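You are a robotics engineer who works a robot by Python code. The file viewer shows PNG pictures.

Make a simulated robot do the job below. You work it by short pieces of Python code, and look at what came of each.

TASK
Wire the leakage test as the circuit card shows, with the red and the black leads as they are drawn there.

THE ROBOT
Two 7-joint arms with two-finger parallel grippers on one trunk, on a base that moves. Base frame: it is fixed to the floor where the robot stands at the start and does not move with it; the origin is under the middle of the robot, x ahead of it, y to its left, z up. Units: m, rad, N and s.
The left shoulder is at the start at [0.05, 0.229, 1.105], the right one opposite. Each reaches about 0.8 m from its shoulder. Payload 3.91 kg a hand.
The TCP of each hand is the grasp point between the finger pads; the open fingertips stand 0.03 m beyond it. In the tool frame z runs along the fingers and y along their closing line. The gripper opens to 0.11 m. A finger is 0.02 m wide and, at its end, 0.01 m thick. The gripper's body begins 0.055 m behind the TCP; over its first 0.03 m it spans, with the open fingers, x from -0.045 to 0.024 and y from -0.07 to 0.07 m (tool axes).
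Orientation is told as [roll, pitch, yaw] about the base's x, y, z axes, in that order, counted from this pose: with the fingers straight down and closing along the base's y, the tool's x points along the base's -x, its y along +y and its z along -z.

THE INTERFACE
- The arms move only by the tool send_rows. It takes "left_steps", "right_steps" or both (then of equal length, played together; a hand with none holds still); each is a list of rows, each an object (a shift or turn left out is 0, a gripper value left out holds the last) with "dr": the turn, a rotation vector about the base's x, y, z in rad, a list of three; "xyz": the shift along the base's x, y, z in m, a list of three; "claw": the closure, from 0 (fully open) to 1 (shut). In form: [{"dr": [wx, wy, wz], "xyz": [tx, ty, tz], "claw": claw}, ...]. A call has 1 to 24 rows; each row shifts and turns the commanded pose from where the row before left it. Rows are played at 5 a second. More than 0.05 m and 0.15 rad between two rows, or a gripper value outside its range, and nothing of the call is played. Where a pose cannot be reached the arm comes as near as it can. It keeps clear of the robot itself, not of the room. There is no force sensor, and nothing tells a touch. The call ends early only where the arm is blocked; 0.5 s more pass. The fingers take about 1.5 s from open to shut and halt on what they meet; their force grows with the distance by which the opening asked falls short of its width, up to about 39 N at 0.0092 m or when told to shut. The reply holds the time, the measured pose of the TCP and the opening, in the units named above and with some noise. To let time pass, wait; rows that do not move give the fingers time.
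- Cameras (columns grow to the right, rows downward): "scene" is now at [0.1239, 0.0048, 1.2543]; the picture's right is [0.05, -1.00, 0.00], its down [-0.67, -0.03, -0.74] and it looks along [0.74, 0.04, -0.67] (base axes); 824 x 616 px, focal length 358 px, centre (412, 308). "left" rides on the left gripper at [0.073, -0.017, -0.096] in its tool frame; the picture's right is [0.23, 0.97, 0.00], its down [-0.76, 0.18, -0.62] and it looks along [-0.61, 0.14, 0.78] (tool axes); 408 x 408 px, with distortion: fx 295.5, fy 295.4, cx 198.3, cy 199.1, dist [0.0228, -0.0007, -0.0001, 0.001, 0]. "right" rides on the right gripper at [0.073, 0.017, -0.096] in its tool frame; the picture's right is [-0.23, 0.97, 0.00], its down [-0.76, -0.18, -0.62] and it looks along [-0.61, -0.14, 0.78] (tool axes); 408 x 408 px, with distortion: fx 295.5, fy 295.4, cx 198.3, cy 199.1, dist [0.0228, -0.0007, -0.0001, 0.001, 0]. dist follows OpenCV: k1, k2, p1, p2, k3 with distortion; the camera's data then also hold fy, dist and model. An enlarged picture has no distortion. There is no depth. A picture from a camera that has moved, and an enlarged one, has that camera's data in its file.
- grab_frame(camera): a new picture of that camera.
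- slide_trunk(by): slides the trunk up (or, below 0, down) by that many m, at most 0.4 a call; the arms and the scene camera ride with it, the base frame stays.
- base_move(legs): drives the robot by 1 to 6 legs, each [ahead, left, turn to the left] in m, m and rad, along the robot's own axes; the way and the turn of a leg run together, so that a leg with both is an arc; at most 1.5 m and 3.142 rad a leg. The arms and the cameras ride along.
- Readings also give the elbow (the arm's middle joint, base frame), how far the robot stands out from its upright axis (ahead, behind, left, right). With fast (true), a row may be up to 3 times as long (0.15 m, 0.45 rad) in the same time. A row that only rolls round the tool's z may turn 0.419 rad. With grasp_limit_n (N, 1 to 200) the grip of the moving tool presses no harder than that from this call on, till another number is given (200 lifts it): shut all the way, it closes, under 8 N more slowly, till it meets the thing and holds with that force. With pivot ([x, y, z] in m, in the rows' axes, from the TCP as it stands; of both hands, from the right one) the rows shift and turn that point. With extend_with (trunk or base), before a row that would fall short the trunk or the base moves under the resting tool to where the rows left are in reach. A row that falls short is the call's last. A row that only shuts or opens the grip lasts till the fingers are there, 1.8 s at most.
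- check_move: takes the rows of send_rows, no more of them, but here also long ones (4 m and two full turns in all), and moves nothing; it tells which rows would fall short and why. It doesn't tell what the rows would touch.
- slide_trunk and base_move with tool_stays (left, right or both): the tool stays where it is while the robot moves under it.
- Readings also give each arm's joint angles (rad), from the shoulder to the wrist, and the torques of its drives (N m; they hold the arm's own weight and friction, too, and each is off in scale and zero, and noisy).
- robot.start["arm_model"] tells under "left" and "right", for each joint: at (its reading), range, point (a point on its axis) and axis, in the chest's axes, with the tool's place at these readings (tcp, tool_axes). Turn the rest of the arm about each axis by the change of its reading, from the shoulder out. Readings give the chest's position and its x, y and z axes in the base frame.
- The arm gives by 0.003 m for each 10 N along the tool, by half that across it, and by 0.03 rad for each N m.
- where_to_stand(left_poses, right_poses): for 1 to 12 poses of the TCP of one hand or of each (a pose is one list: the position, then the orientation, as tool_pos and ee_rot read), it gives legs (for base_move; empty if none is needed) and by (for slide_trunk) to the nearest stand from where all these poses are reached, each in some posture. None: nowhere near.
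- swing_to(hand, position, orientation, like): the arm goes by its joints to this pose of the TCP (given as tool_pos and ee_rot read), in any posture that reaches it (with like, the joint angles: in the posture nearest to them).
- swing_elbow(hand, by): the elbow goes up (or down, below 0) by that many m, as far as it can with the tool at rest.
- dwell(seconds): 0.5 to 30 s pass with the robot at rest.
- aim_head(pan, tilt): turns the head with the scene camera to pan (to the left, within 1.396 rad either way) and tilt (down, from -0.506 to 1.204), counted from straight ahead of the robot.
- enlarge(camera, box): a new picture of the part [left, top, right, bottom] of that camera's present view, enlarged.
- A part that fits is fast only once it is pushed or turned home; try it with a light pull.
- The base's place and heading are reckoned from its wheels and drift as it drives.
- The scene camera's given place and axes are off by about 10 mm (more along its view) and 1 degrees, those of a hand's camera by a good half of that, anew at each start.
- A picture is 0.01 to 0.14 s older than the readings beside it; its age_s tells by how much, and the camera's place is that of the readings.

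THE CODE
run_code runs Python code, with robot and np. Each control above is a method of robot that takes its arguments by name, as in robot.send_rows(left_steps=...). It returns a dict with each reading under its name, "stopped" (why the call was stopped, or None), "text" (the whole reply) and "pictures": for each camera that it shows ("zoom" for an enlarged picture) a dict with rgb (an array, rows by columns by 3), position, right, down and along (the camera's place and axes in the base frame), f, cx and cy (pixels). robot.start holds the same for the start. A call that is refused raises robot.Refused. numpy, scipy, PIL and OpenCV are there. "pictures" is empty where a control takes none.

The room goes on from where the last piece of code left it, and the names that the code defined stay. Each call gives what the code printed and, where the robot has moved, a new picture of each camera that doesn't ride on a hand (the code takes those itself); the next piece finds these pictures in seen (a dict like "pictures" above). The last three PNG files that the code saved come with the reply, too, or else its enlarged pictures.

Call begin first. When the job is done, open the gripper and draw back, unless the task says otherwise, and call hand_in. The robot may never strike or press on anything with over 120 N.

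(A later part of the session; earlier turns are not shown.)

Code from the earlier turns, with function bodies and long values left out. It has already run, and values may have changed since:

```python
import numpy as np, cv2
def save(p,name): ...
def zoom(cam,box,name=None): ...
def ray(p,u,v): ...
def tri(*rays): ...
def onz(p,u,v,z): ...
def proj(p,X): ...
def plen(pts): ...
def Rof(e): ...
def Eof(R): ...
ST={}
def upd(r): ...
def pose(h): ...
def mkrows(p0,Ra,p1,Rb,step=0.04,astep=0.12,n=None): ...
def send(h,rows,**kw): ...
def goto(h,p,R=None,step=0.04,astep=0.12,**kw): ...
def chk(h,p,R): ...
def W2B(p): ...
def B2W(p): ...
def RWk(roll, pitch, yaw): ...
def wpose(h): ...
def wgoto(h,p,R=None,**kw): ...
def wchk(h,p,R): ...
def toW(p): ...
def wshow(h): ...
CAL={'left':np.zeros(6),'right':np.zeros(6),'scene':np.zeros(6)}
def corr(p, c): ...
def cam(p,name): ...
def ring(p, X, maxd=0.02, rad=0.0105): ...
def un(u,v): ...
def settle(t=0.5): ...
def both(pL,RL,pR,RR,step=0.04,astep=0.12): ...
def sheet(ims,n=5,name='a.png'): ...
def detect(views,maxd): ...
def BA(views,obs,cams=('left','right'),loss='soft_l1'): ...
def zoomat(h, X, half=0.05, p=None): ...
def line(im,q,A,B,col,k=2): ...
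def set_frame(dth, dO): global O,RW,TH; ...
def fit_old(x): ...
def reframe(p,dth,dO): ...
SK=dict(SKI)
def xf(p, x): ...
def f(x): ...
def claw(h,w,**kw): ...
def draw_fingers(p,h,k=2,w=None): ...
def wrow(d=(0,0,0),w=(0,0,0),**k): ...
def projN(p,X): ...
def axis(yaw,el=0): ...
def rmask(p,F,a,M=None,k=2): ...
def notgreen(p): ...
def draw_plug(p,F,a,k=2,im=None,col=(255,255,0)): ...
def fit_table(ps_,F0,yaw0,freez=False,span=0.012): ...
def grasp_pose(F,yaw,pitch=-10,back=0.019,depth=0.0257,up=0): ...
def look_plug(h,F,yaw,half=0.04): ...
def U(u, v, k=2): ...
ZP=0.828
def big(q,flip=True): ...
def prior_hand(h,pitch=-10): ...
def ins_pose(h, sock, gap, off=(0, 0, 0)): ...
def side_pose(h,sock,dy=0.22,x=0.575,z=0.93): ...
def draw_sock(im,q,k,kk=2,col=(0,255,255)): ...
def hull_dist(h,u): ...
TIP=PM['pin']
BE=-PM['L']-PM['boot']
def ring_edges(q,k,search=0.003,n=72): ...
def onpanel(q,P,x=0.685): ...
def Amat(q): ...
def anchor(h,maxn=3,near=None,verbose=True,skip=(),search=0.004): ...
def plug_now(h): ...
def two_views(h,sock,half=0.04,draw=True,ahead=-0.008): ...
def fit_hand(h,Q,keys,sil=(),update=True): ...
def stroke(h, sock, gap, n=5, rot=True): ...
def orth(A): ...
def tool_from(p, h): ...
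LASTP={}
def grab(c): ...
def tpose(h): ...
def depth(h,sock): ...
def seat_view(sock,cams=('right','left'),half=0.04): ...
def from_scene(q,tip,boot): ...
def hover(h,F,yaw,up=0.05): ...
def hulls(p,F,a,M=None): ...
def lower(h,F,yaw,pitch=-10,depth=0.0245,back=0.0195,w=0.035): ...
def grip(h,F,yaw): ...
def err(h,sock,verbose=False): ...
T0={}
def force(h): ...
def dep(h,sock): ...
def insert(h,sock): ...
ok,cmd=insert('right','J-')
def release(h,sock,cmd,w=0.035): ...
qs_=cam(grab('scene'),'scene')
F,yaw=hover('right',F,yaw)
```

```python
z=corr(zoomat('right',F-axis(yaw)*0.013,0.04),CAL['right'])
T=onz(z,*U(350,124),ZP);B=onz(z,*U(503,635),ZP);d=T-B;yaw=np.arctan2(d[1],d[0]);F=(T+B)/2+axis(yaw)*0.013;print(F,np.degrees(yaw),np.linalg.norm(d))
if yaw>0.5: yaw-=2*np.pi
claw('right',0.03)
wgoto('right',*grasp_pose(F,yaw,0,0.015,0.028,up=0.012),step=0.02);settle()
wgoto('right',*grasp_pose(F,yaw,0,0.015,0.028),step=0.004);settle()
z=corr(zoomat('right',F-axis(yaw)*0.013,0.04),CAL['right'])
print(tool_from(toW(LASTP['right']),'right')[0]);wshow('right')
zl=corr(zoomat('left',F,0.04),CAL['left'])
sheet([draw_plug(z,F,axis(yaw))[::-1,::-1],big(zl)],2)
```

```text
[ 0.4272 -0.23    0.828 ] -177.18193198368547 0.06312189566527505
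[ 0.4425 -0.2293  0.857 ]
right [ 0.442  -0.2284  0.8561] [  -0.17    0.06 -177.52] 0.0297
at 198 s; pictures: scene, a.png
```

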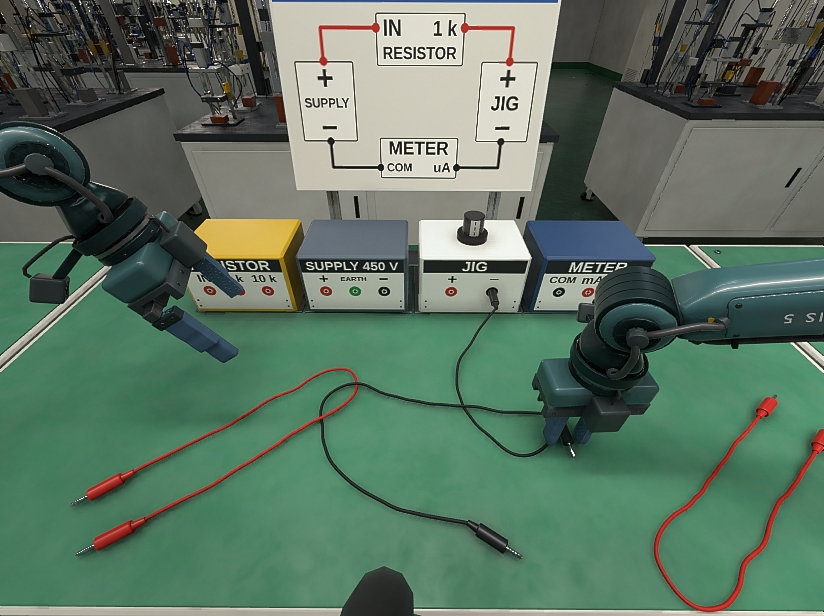

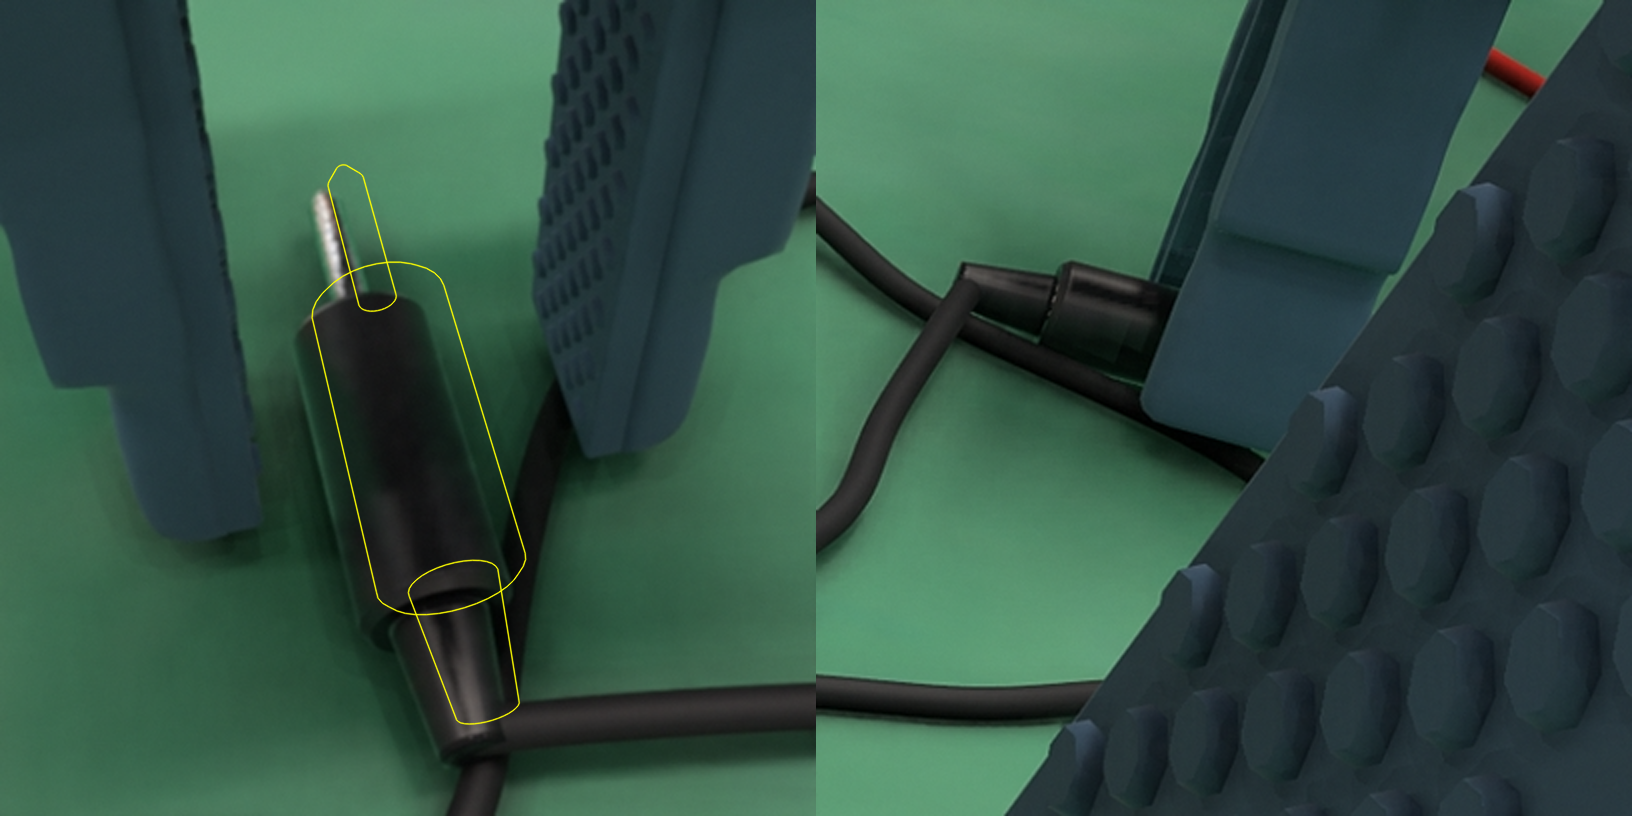

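```python
send('right',[wrow((0.003,-0.001,-0.001))]);wshow('right')
claw('right',0.0,grasp_limit_n=15);settle();wshow('right')
z1=corr(zoomat('right',F-axis(yaw)*0.013,0.04),CAL['right'])
send('right',[wrow((0,-0.002,0.003))]+[wrow((-0.008,-0.008,0))]*3+[wrow((0,0,-0.003))]);settle();wshow('right')
z2=corr(zoomat('right',F-axis(yaw)*0.013+[-0.024,-0.026,0],0.05),CAL['right'])
sheet([big(z1),big(z2)],2)
```

```text
right [ 0.4437 -0.2309  0.8535] [  -0.17    0.06 -177.52] 0.0297
right [ 0.4439 -0.2301  0.8559] [   0.17    0.11 -177.58] 0.0127
right [ 0.42   -0.2564  0.8552] [   0.17    0.   -177.58] 0.0127
at 202 s; pictures: scene, a.png
```

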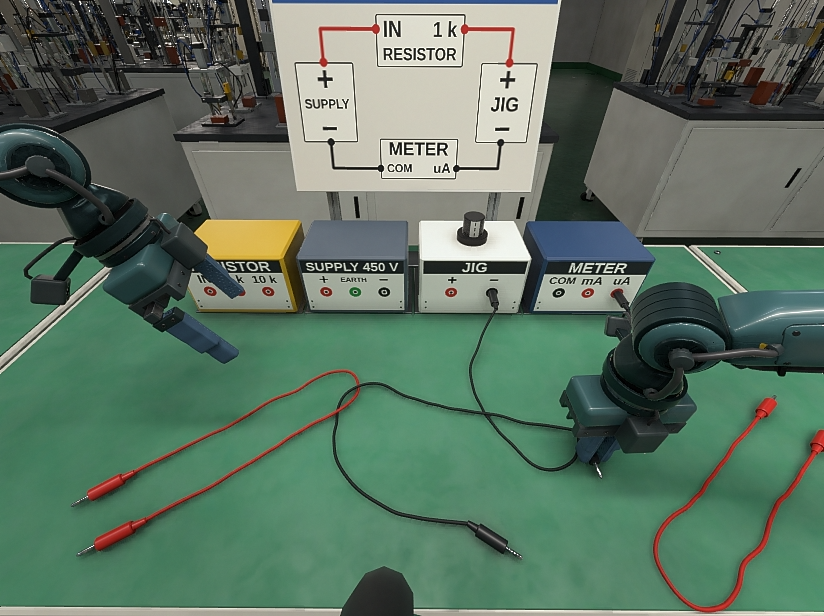

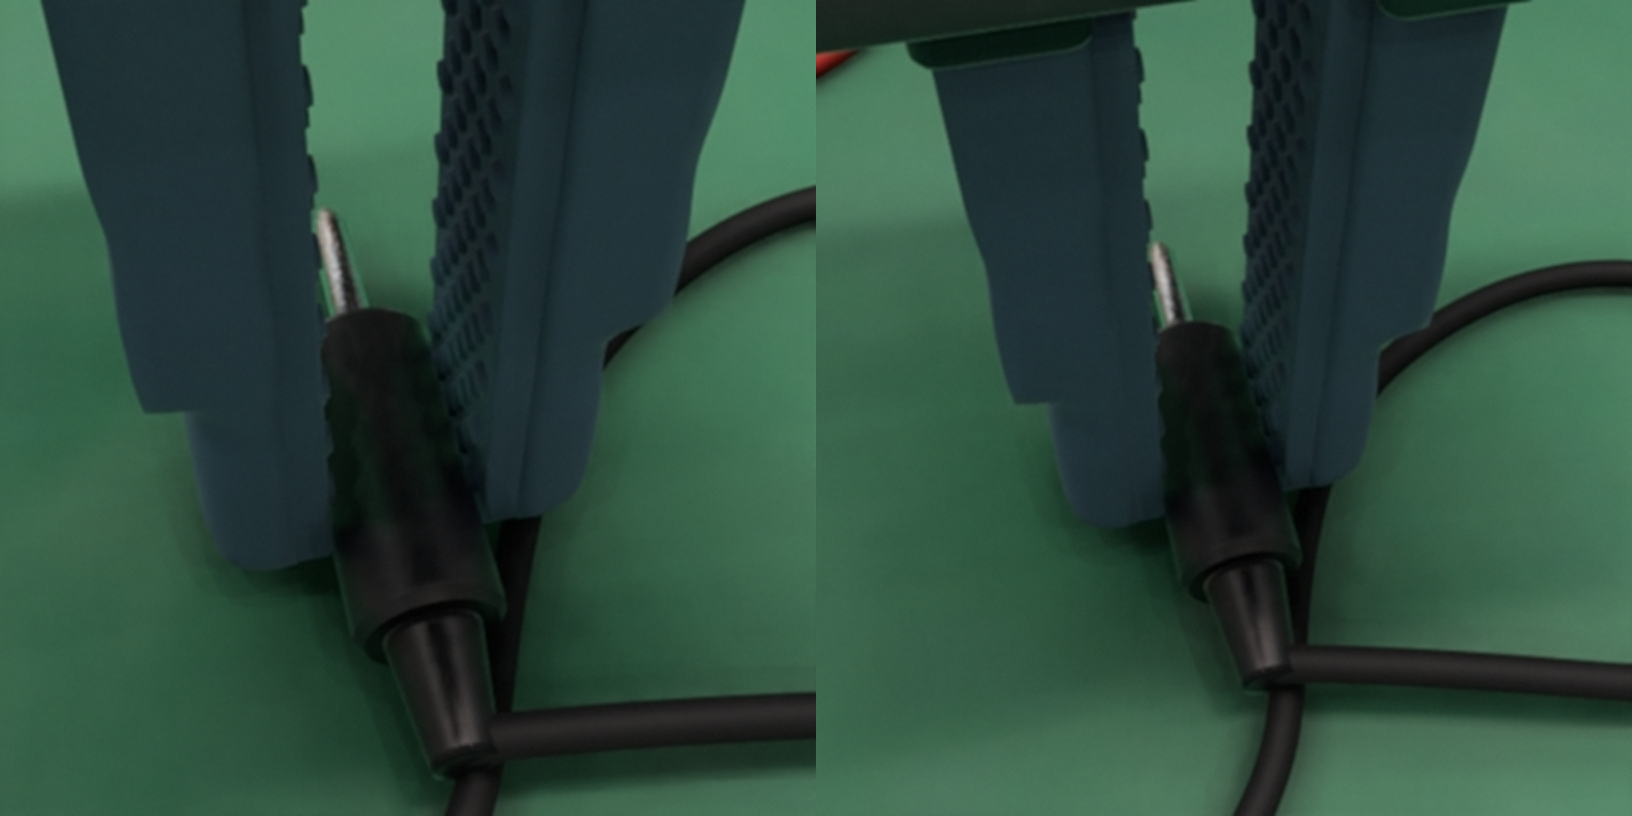

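```python
send('right',[wrow((0.003,0.003,0.006))]*5);settle();wshow('right')
P,R=wpose('right');G=P+R@[0,0,0.027]
z2=corr(zoomat('right',G,0.06),CAL['right'])
wgoto('left',[0.50,0.12,0.95],RWk(0,-25,275));settle()
zl=corr(zoomat('left',G-[0,0,0.015],0.05),CAL['left'])
sheet([big(z2),big(zl)],2)
```

```text
right [ 0.4364 -0.2423  0.8848] [   0.17    0.11 -177.58] 0.0127
at 205 s; pictures: scene, a.png
```

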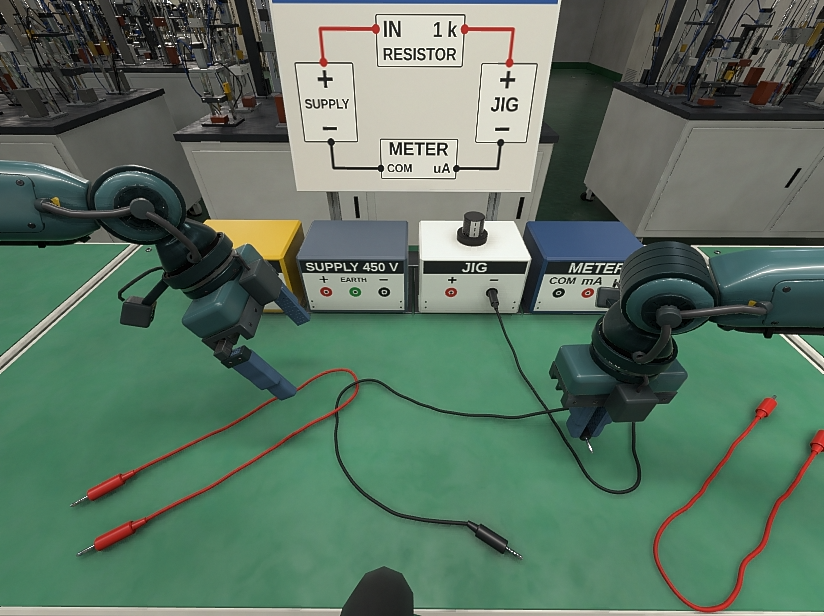

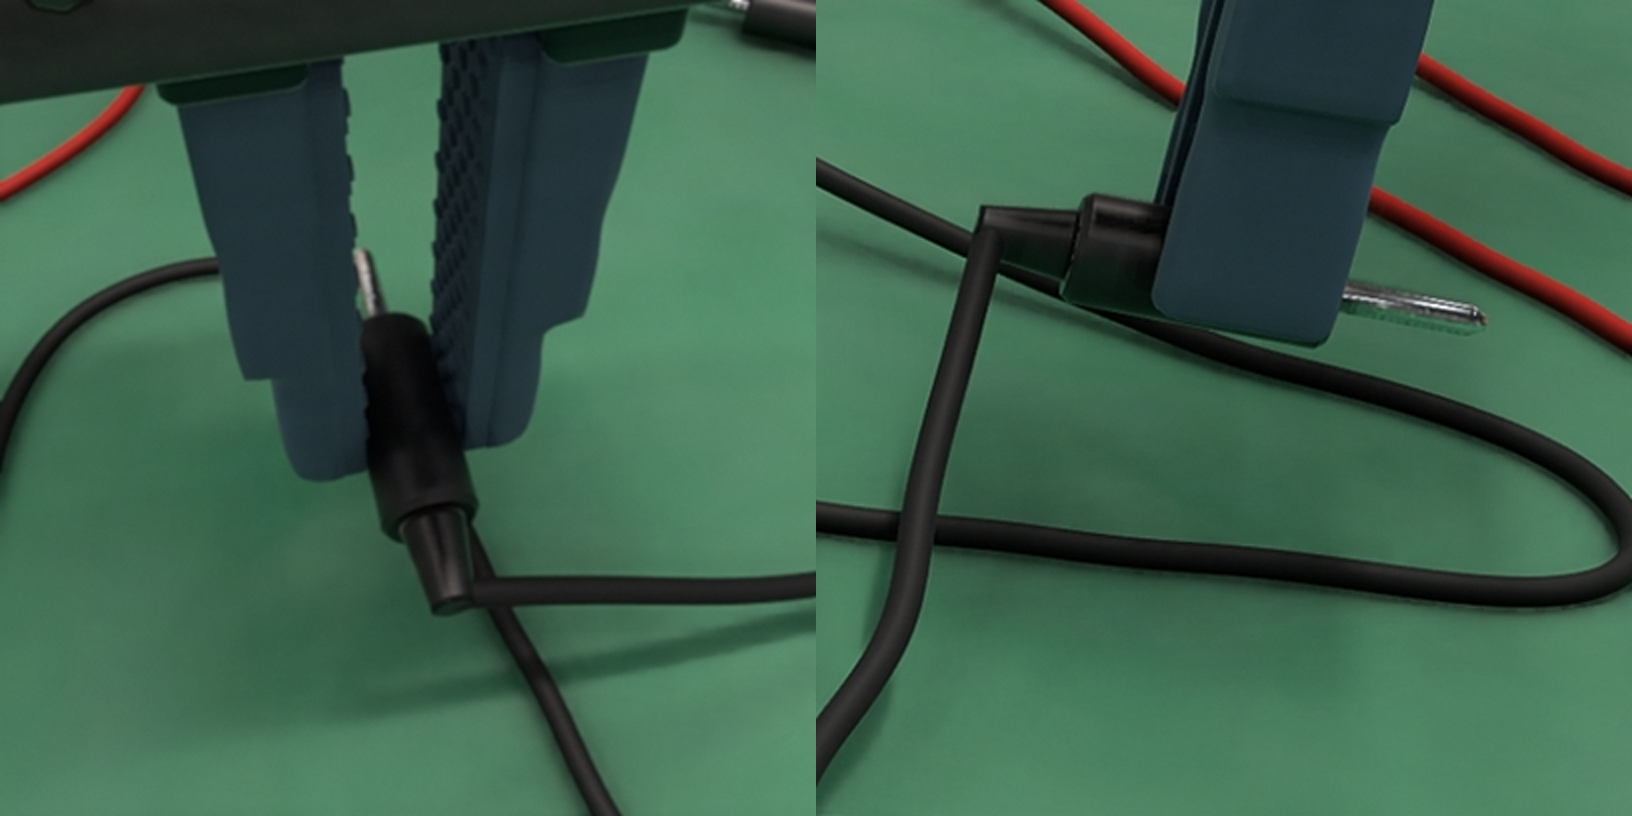

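```python
wgoto('right',[0.43,-0.17,0.885],RWk(0,0,-100),step=0.015,astep=0.1)
wgoto('right',[0.43,-0.17,0.856],RWk(0,0,-100),step=0.006);settle();wshow('right')
claw('right',0.035,grasp_limit_n=200);settle()
send('right',[wrow((0,0,0.01))]*3)
yaw=np.radians(-100);F=np.array([0.43,-0.17,ZP])+axis(yaw)*0.012
claw('right',0.05)
F,yaw=hover('right',F,yaw)
```

```text
right [ 0.4277 -0.1704  0.8565] [   0.     -0.17 -100.  ] 0.0127
[ 0.4268 -0.1835  0.828 ] -100.20360726768595
at 215 s; pictures: scene, a.png
```

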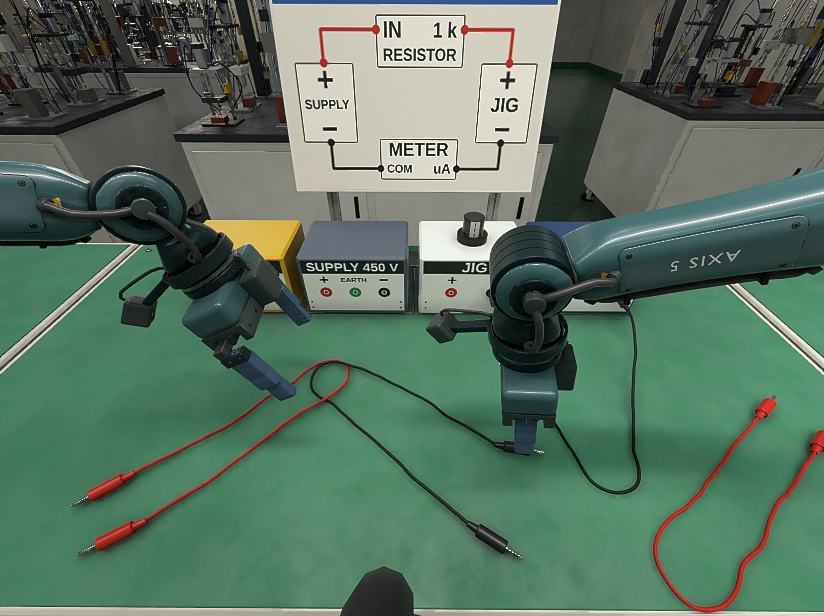

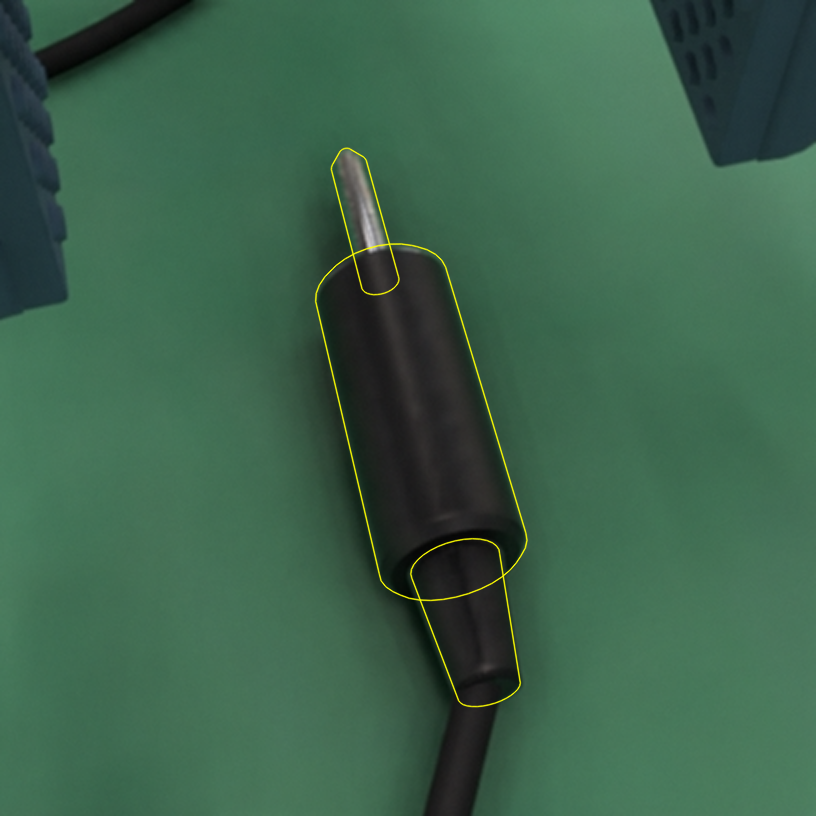

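```python
print(wchk('right',[0.675,0.015,0.90],RWk(0,-10,0)))
F,yaw,z=lower('right',F,yaw,-10,depth=0.024,back=0.020)
grip('right',F,yaw)
z=corr(zoomat('right',F-axis(yaw)*0.013,0.04),CAL['right'])
sheet([draw_plug(z,*plug_now('right'))[::-1,::-1]],1)
```

```text
every row is in reach
[ 0.4265 -0.1827  0.828 ] -100.64687111460985
target [ 0.4309 -0.1589  0.8516] cam [ 0.4304 -0.1581  0.8513] read [ 0.4293 -0.1581  0.8519] plug in tool [-0.0202 -0.0001  0.0272] -100.58250694101994 [11.66, -0.28, 3.75, 0.19, -0.04, 0.01, -0.14]
right [ 0.4292 -0.1582  0.852 ] [  -0.23   -9.91 -100.34] 0.012
{'F': array([-0.0202,  0.0005,  0.0273]), 'a': array([-0.9852,  0.    ,  0.1715])}
at 220 s; pictures: scene, a.png
```

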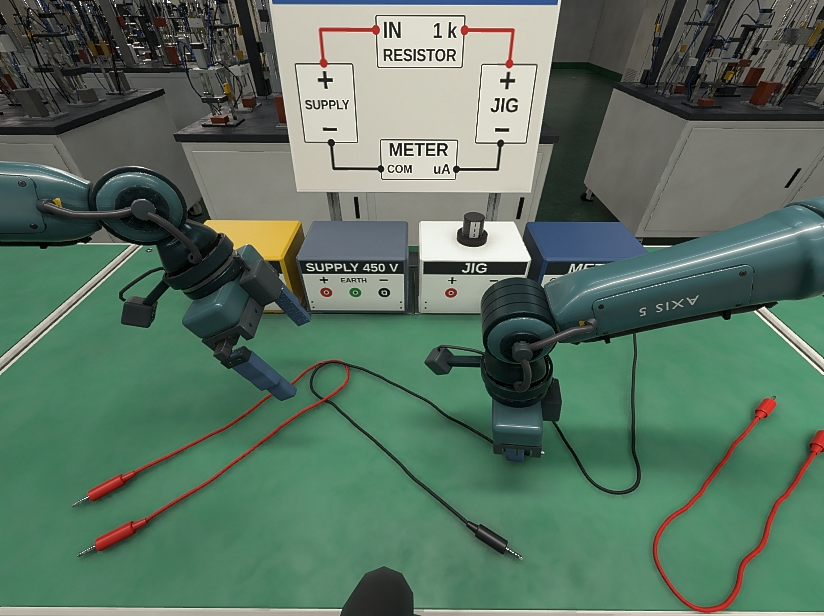

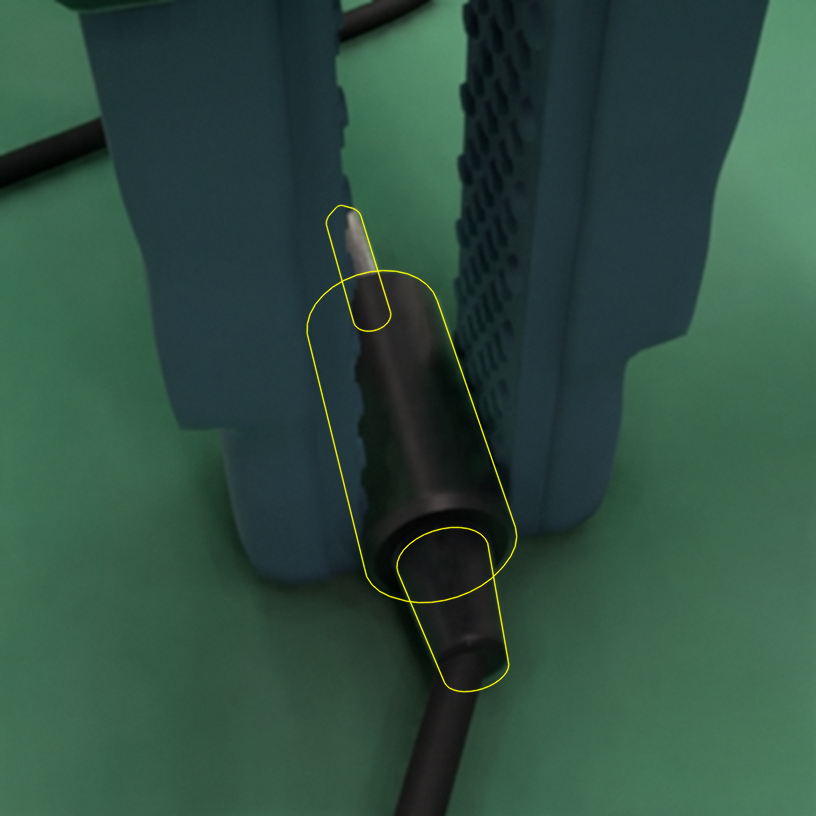

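```python
print(wchk('left',*side_pose('left','S-',dy=0.23)))
wgoto('left',*side_pose('left','S-',dy=0.23))
send('right',[wrow((0,0,0.005))]*2+[wrow((0,0,0.015))]*4)
P,R=ins_pose('right','S-',0.025)
wgoto('right',[0.53,-0.08,0.925],RWk(0,-10,-30),step=0.025,astep=0.1)
wgoto('right',P+[-0.02,0,0.005],R,step=0.02,astep=0.1);wgoto('right',P,R,step=0.01);settle()
Q=two_views('right','S-',0.04)
```

```text
every row is in reach
right [('S-', 16, -0.03, 0.05), ('E', 72, 0.01, 0.05), ('S+', 53, 0.02, 0.05)] corr [ 0.4  0.2 -1.6 -0.4 -1.5 -2.4  0.1]
left [('S-', 72, 0.04, 0.14), ('E', 72, 0.02, 0.13), ('S+', 72, -0.03, 0.1)] corr [ 2.2  1.2  0.8 -0.8  0.1  0.3  0.2]
tip-sock mm [-26.8  -1.1   0.1]
at 229 s; pictures: scene, a.png
```

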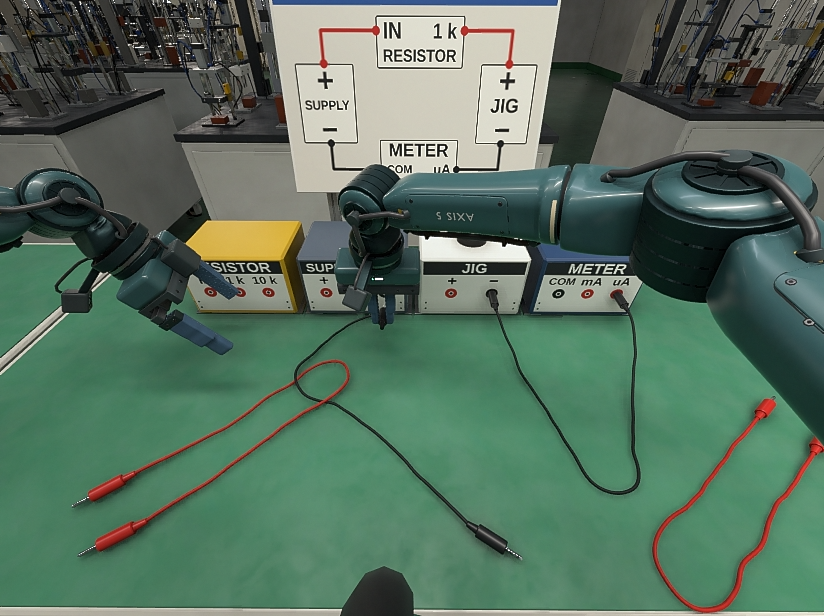

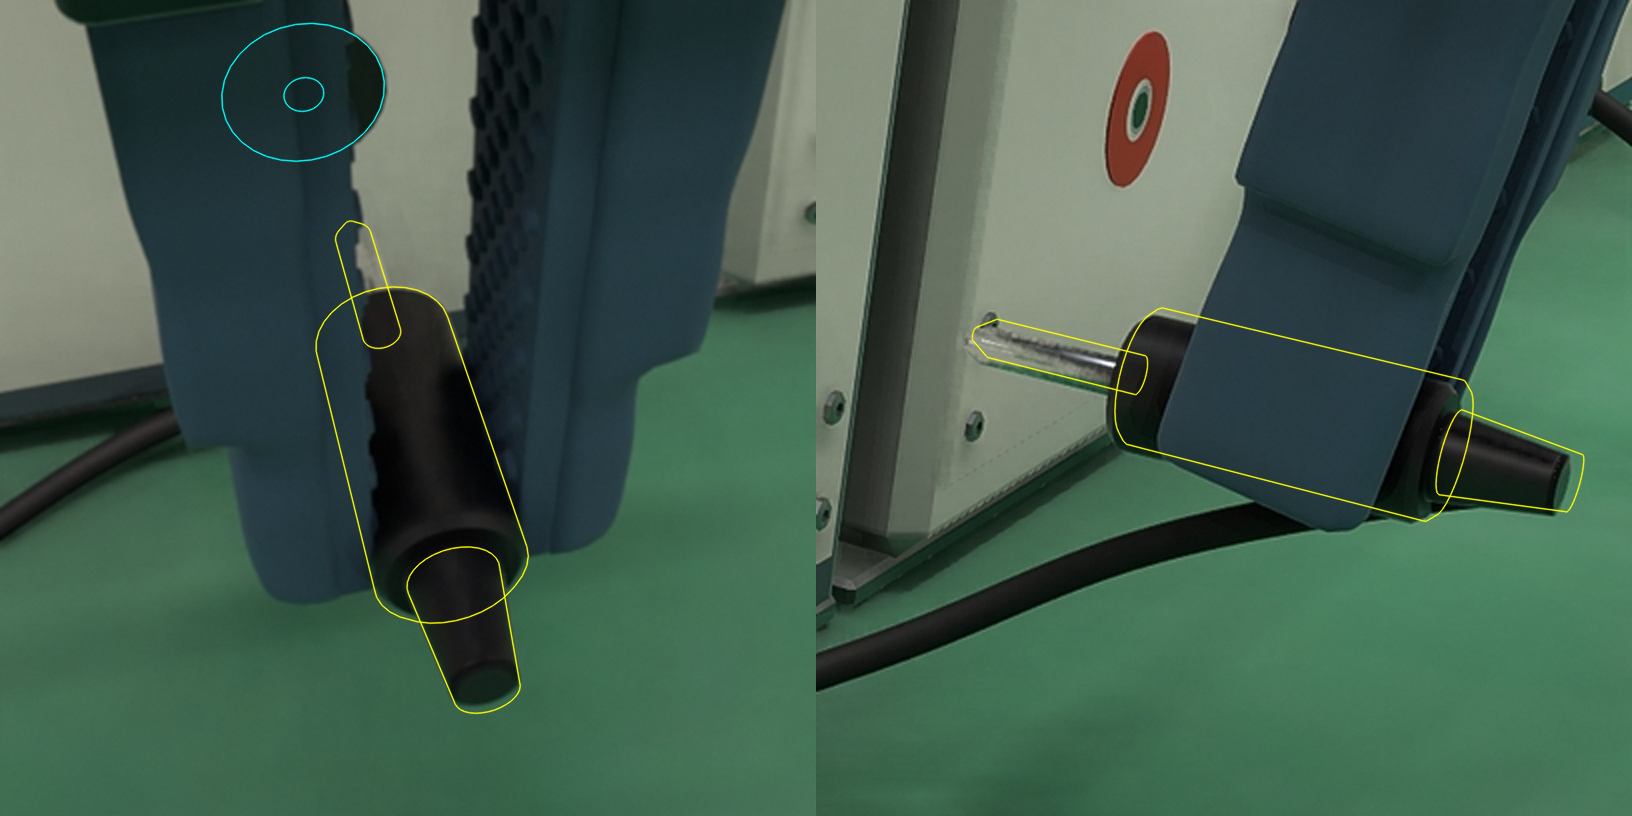

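```python
F,a=fit_hand('right',Q,[(1,TIP,965,343),(1,BE,1562,483),(0,BE,485,683)],[(0,1,402,289),(0,1,449,318),(1,1,1107,405),(1,1,1190,322),(1,1,1150,458),(0,2,512,630)])
stroke('right','S-',0.008);err('right','S-')
stroke('right','S-',0.0025,n=3,rot=False)
Q=two_views('right','S-',0.03,ahead=0.008);print(ST['right_joint torques'],ST['right_joint angles'])
```

```text
d [ 0.94 -0.32 -1.03 -0.1  -0.85] res [-0.5 -0.1 -1.   0.3 -0.9 -0.7  1.4 -0.2  0.7 -0.6  0.3 -0.5 -0.4  0.1]
tip [0.6592 0.0136 0.8747] yaw,el [ 0.23 -0.83]
{'F': array([-0.021 ,  0.0002,  0.0285]), 'a': array([-0.9821, -0.0022,  0.1883])}
tip [-8.3 -0.9  0.4] yaw/el [-0.3  0.2]
right [('S-', 31, -0.0, 0.05), ('E', 72, 0.0, 0.05), ('S+', 43, 0.03, 0.04)] corr [ 0.2  1.  -1.3  0.9 -1.4 -1.6  0.1]
left [('S-', 60, 0.05, 0.15), ('E', 72, 0.02, 0.13), ('S+', 72, -0.03, 0.11)] corr [ 2.3  1.   0.9 -0.7  0.2  0.3  0.2]
tip-sock mm [-2.1  0.7 -0.1]
[15.44, 0.19, 3.46, -0.92, -0.2, -0.27, -0.13] [1.66, -0.044, -1.827, 0.983, -1.517, 1.306, -2.108]
at 232 s; pictures: scene, a.png
```

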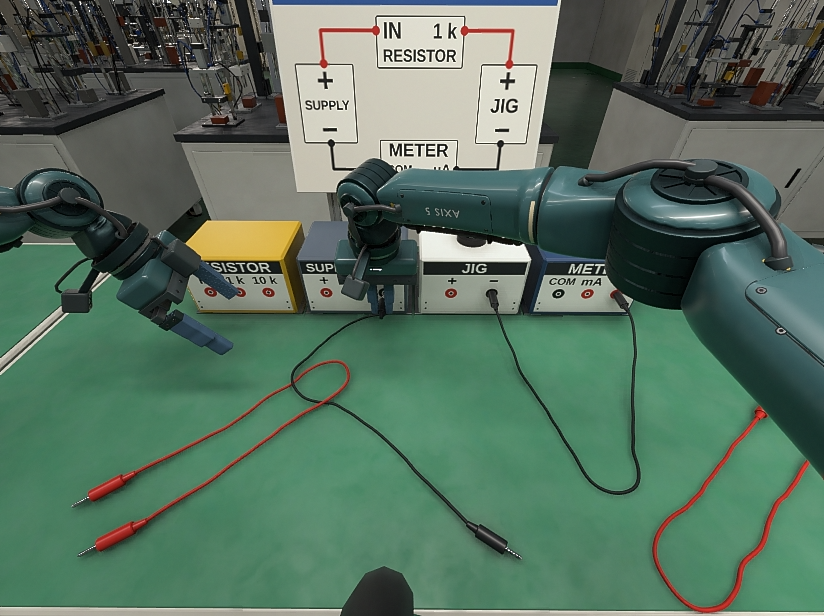

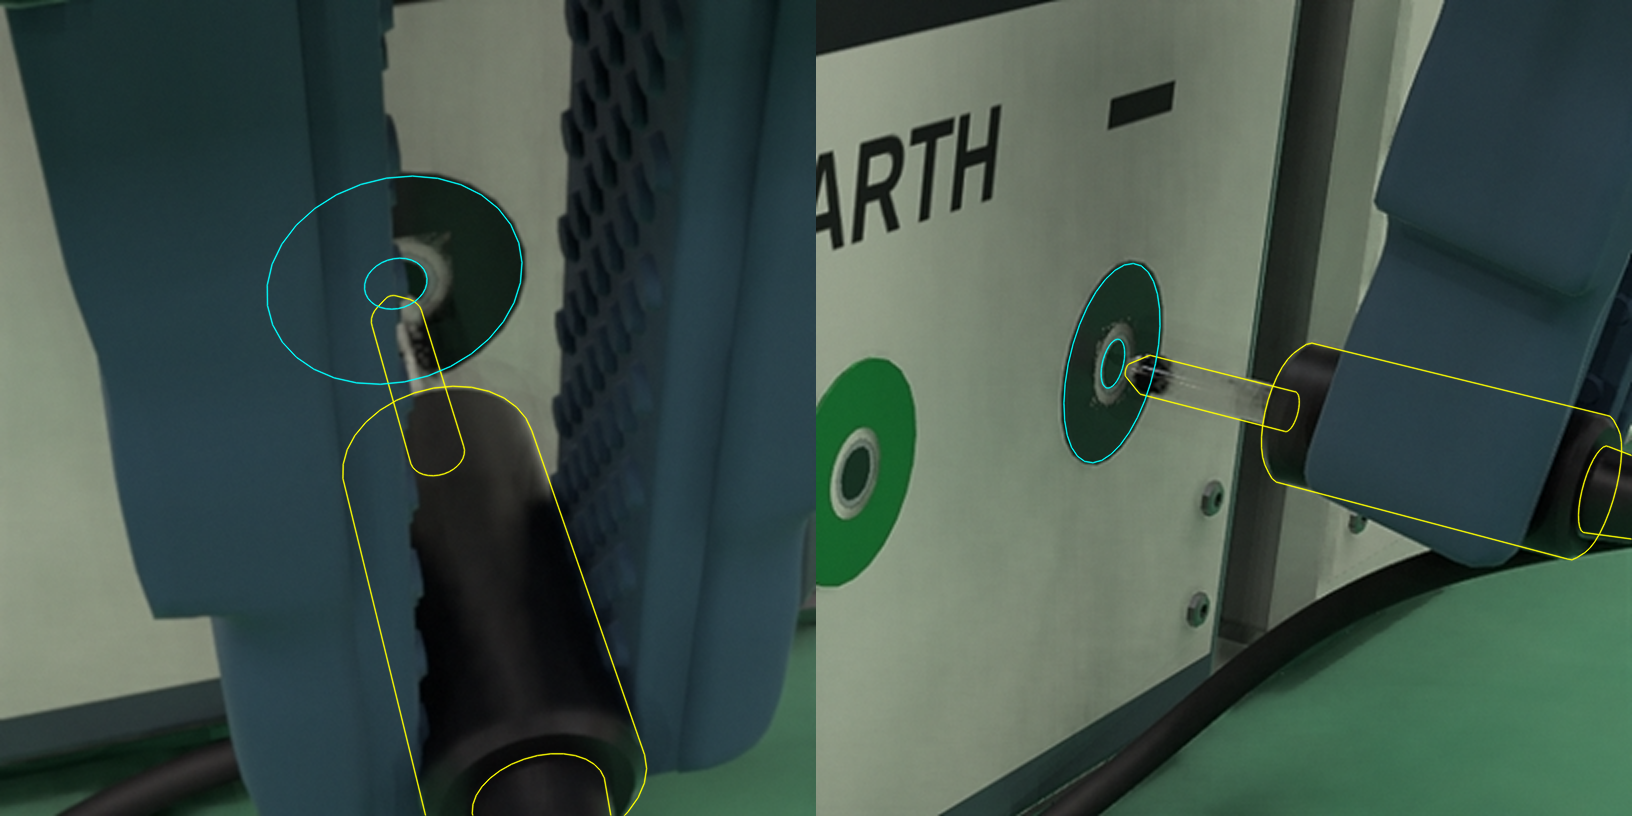

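```python
ok,cmd=insert('right','S-');print(ok)
Q=two_views('right','S-',0.03,ahead=0.0)
```

```text
cmd 6.0 [ 4.1 -0.  -0.2] N 1.0
cmd 11.0 [ 9.4  0.  -0.5] N 3.3
cmd 15.0 [12.6  0.  -0.6] N 6.6
cmd 18.0 [13.9  0.  -0.6] N 10.3
cmd 20.5 [16.4  0.  -0.6] N 9.0
cmd 22.5 [18.5  0.  -0.6] N 9.3
cmd 24.0 [18.4 -0.  -0.6] N 14.4
cmd 25.5 [18.4  0.  -0.6] N 16.6
True
right [('E', 72, -0.03, 0.06), ('S+', 31, 0.02, 0.05), ('J+', 61, 0.05, 0.09)] corr [ 0.   0.6 -1.4 -0.9 -1.4 -0.2  0.2]
left [('S-', 29, -0.01, 0.12), ('E', 72, 0.05, 0.13), ('S+', 72, -0.01, 0.11)] corr [ 0.9  0.4  1.5 -0.   0.6 -0.2  0.2]
tip-sock mm [18.4  0.  -0.6]
at 242 s; pictures: scene, a.png
```

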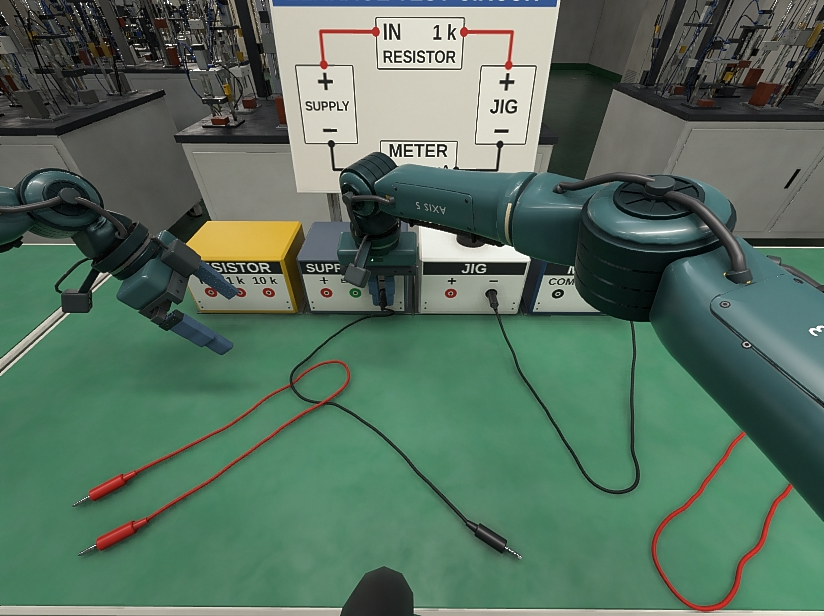

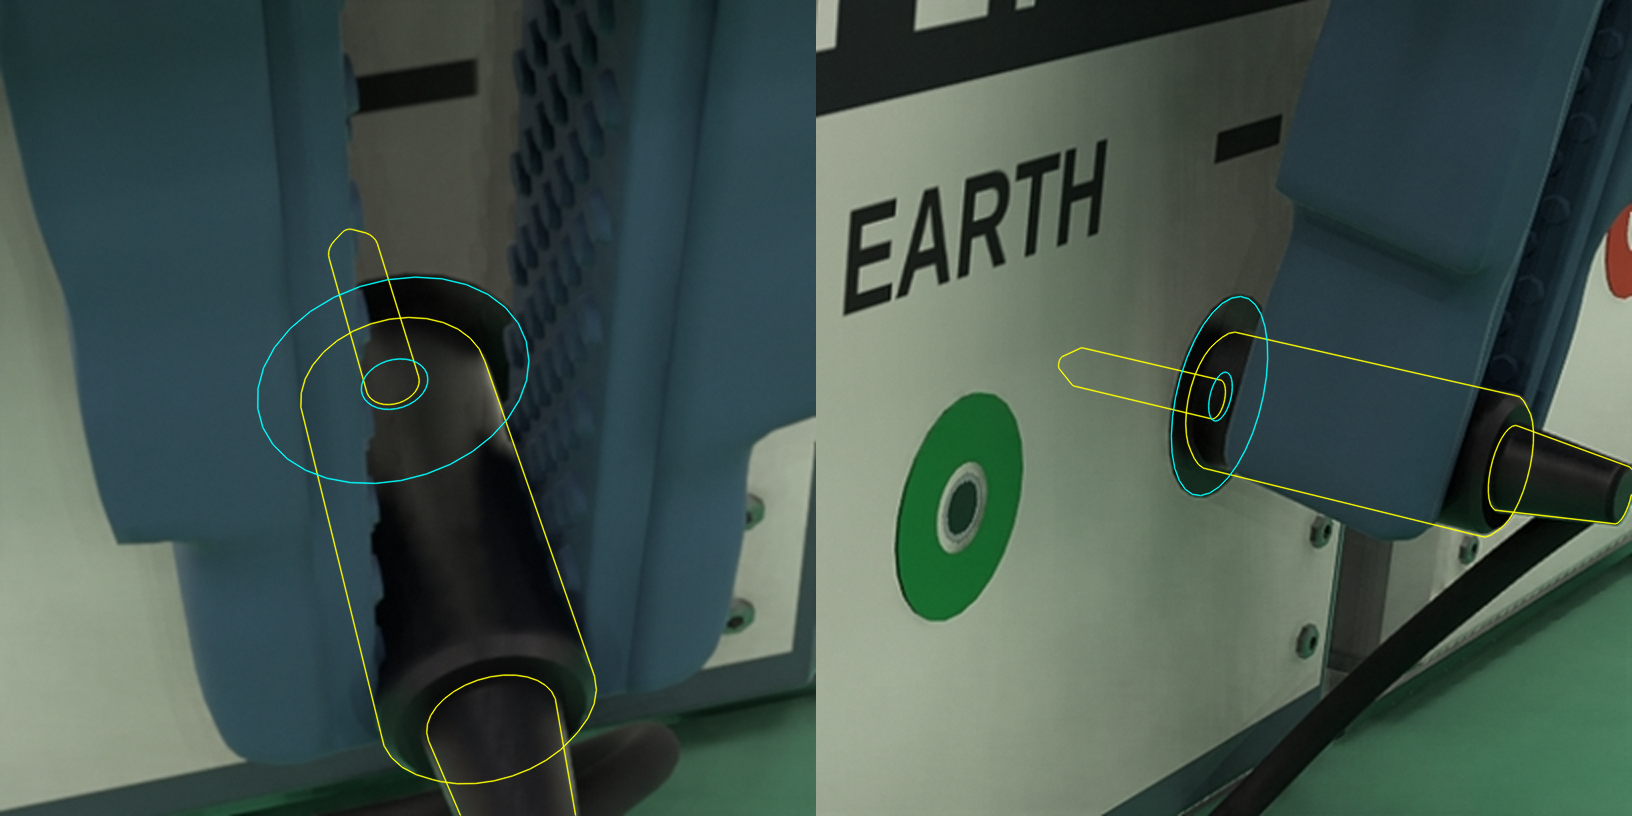

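```python
release('right','S-',cmd)
seat_view('S-')
```

```text
pull [18.4 -0.  -0.5] 3.0 [-1.09 -0.61 -0.78  0.75  0.44  0.44  0.01]
back [18.4 -0.  -0.5] 2.4
right [0.618  0.0169 0.9636] [ -0.17 -10.89  -0.13] 0.0348
right [('S-', 45, -0.05, 0.05), ('E', 54, 0.06, 0.06), ('S+', 72, 0.01, 0.07)] corr [ 0.1  0.2 -1.8 -0.4 -1.3 -0.8  0.1]
left [('S-', 53, 0.02, 0.2), ('E', 72, 0.04, 0.13), ('S+', 72, -0.02, 0.11)] corr [ 1.2  1.2  0.3 -0.6 -0.5  0.3  0.2]
at 248 s; pictures: scene, a.png
```

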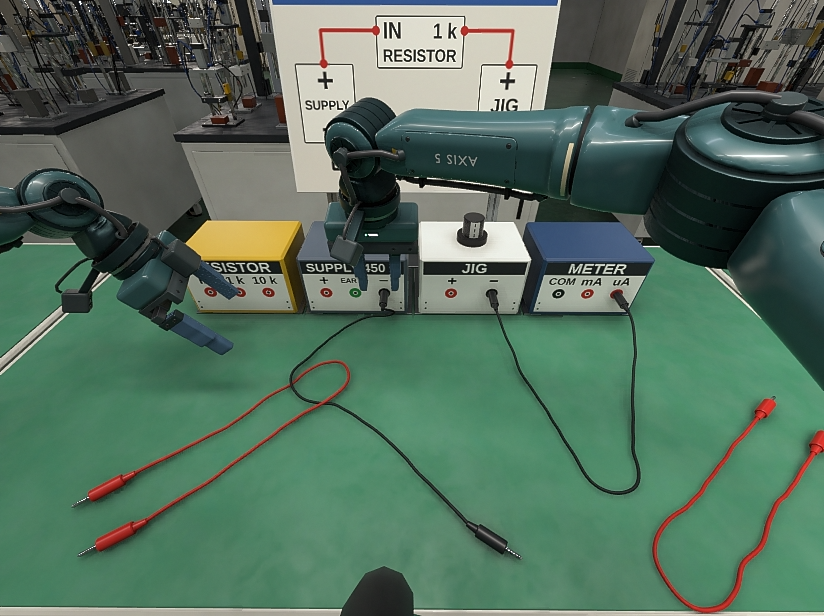

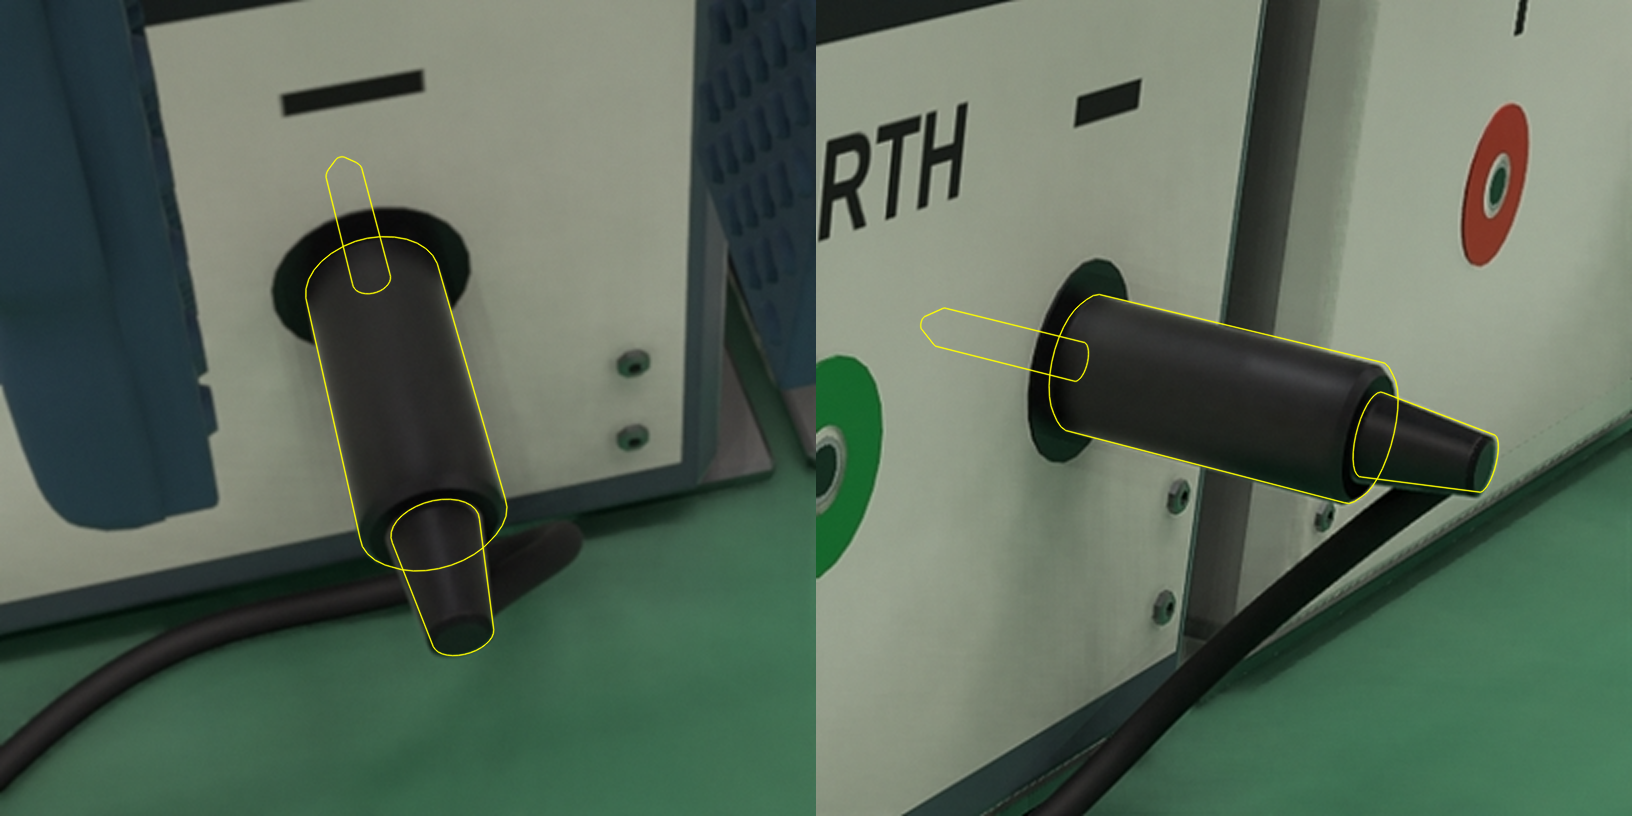

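```python
qs_=cam(grab('scene'),'scene')
F,yaw=from_scene(qs_,(521,557),(467,523));print(F,np.degrees(yaw))
wgoto('right',[0.48,-0.12,0.97],RWk(0,-10,-50))
claw('right',0.05)
print(wchk('right',*grasp_pose(F,yaw,up=0.05)),wchk('right',*grasp_pose(F,yaw)))
F,yaw=hover('right',F,yaw);print(ST['right_joint angles'])
```

```text
len 0.0607620751865434
[ 0.3209 -0.1312  0.828 ] -121.07147569548472
every row is in reach every row is in reach
[ 0.3194 -0.1304  0.828 ] -122.41986446950594
[1.951, 0.396, -1.974, 2.285, -1.325, 1.285, 0.712]
at 253 s; pictures: scene, a.png
```

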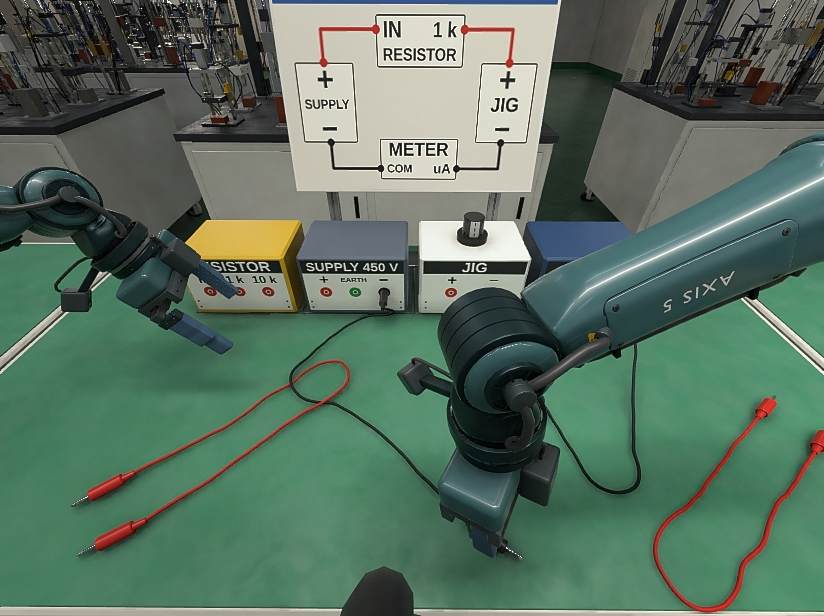

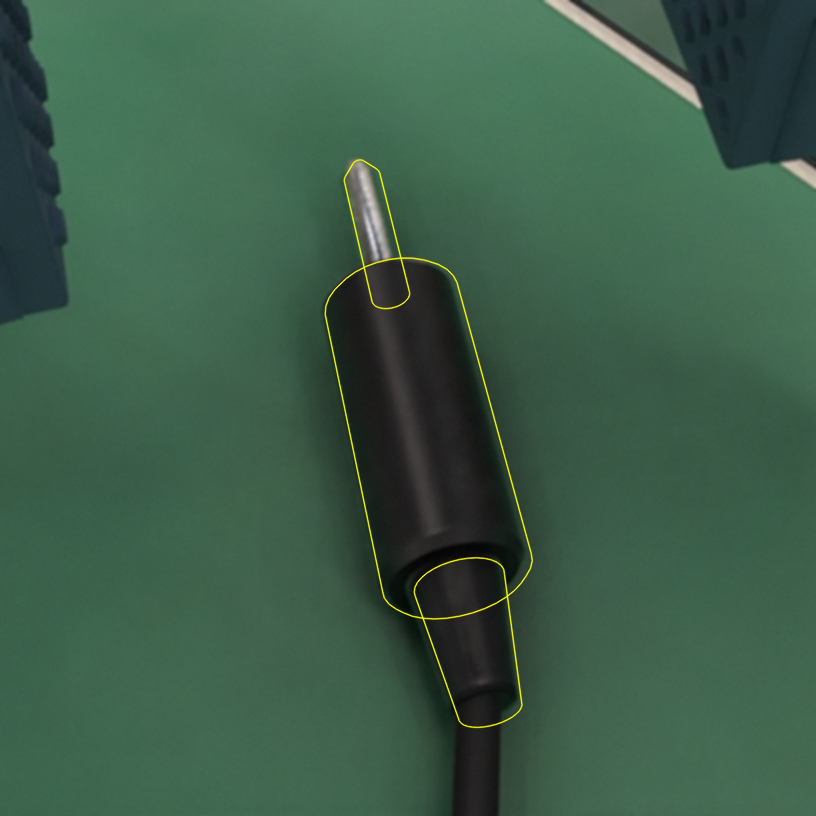

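```python
F,yaw,z=lower('right',F,yaw,-10,depth=0.024,back=0.020)
grip('right',F,yaw)
send('right',[wrow((0,0,0.005))]*2+[wrow((0.005,0,0.015))]*4)
P,R=ins_pose('right','COM',0.025)
wgoto('right',[0.48,-0.24,0.925],RWk(0,-10,-45),step=0.025,astep=0.1)
wgoto('right',P+[-0.03,0,0.008],R,step=0.02,astep=0.1);wgoto('right',P,R,step=0.01)
wgoto('left',[0.55,0.05,0.96],RWk(0,-30,287));wgoto('left',*side_pose('left','COM',z=0.94));settle()
Q=two_views('right','COM',0.04)
```

```text
[ 0.32   -0.1311  0.828 ] -122.2874252598005
target [ 0.3329 -0.1107  0.8516] cam [ 0.3327 -0.1101  0.8508] read [ 0.3305 -0.1102  0.8517] plug in tool [-0.018   0.0003  0.0263] -122.50924520818252 [10.07, 0.23, 3.1, 0.58, 0.05, -0.02, -0.14]
right [ 0.3305 -0.1102  0.8517] [   0.11  -10.14 -122.11] 0.0116
{'F': array([-0.018 ,  0.0005,  0.0263]), 'a': array([-0.9843,  0.    ,  0.1767])}
right [('uA', 47, 0.01, 0.05)] corr [ 0.6  0.5  0.1  0.4 -0.7  0.4  0. ]
left [('COM', 72, 0.03, 0.13), ('mA', 72, 0.07, 0.16), ('J-', 49, -0.09, 0.09)] corr [ 2.5  2.7  1.4  0.2  0.8 -0.2  0.2]
tip-sock mm [-25.9  -1.2   1. ]
at 270 s; pictures: scene, a.png
```

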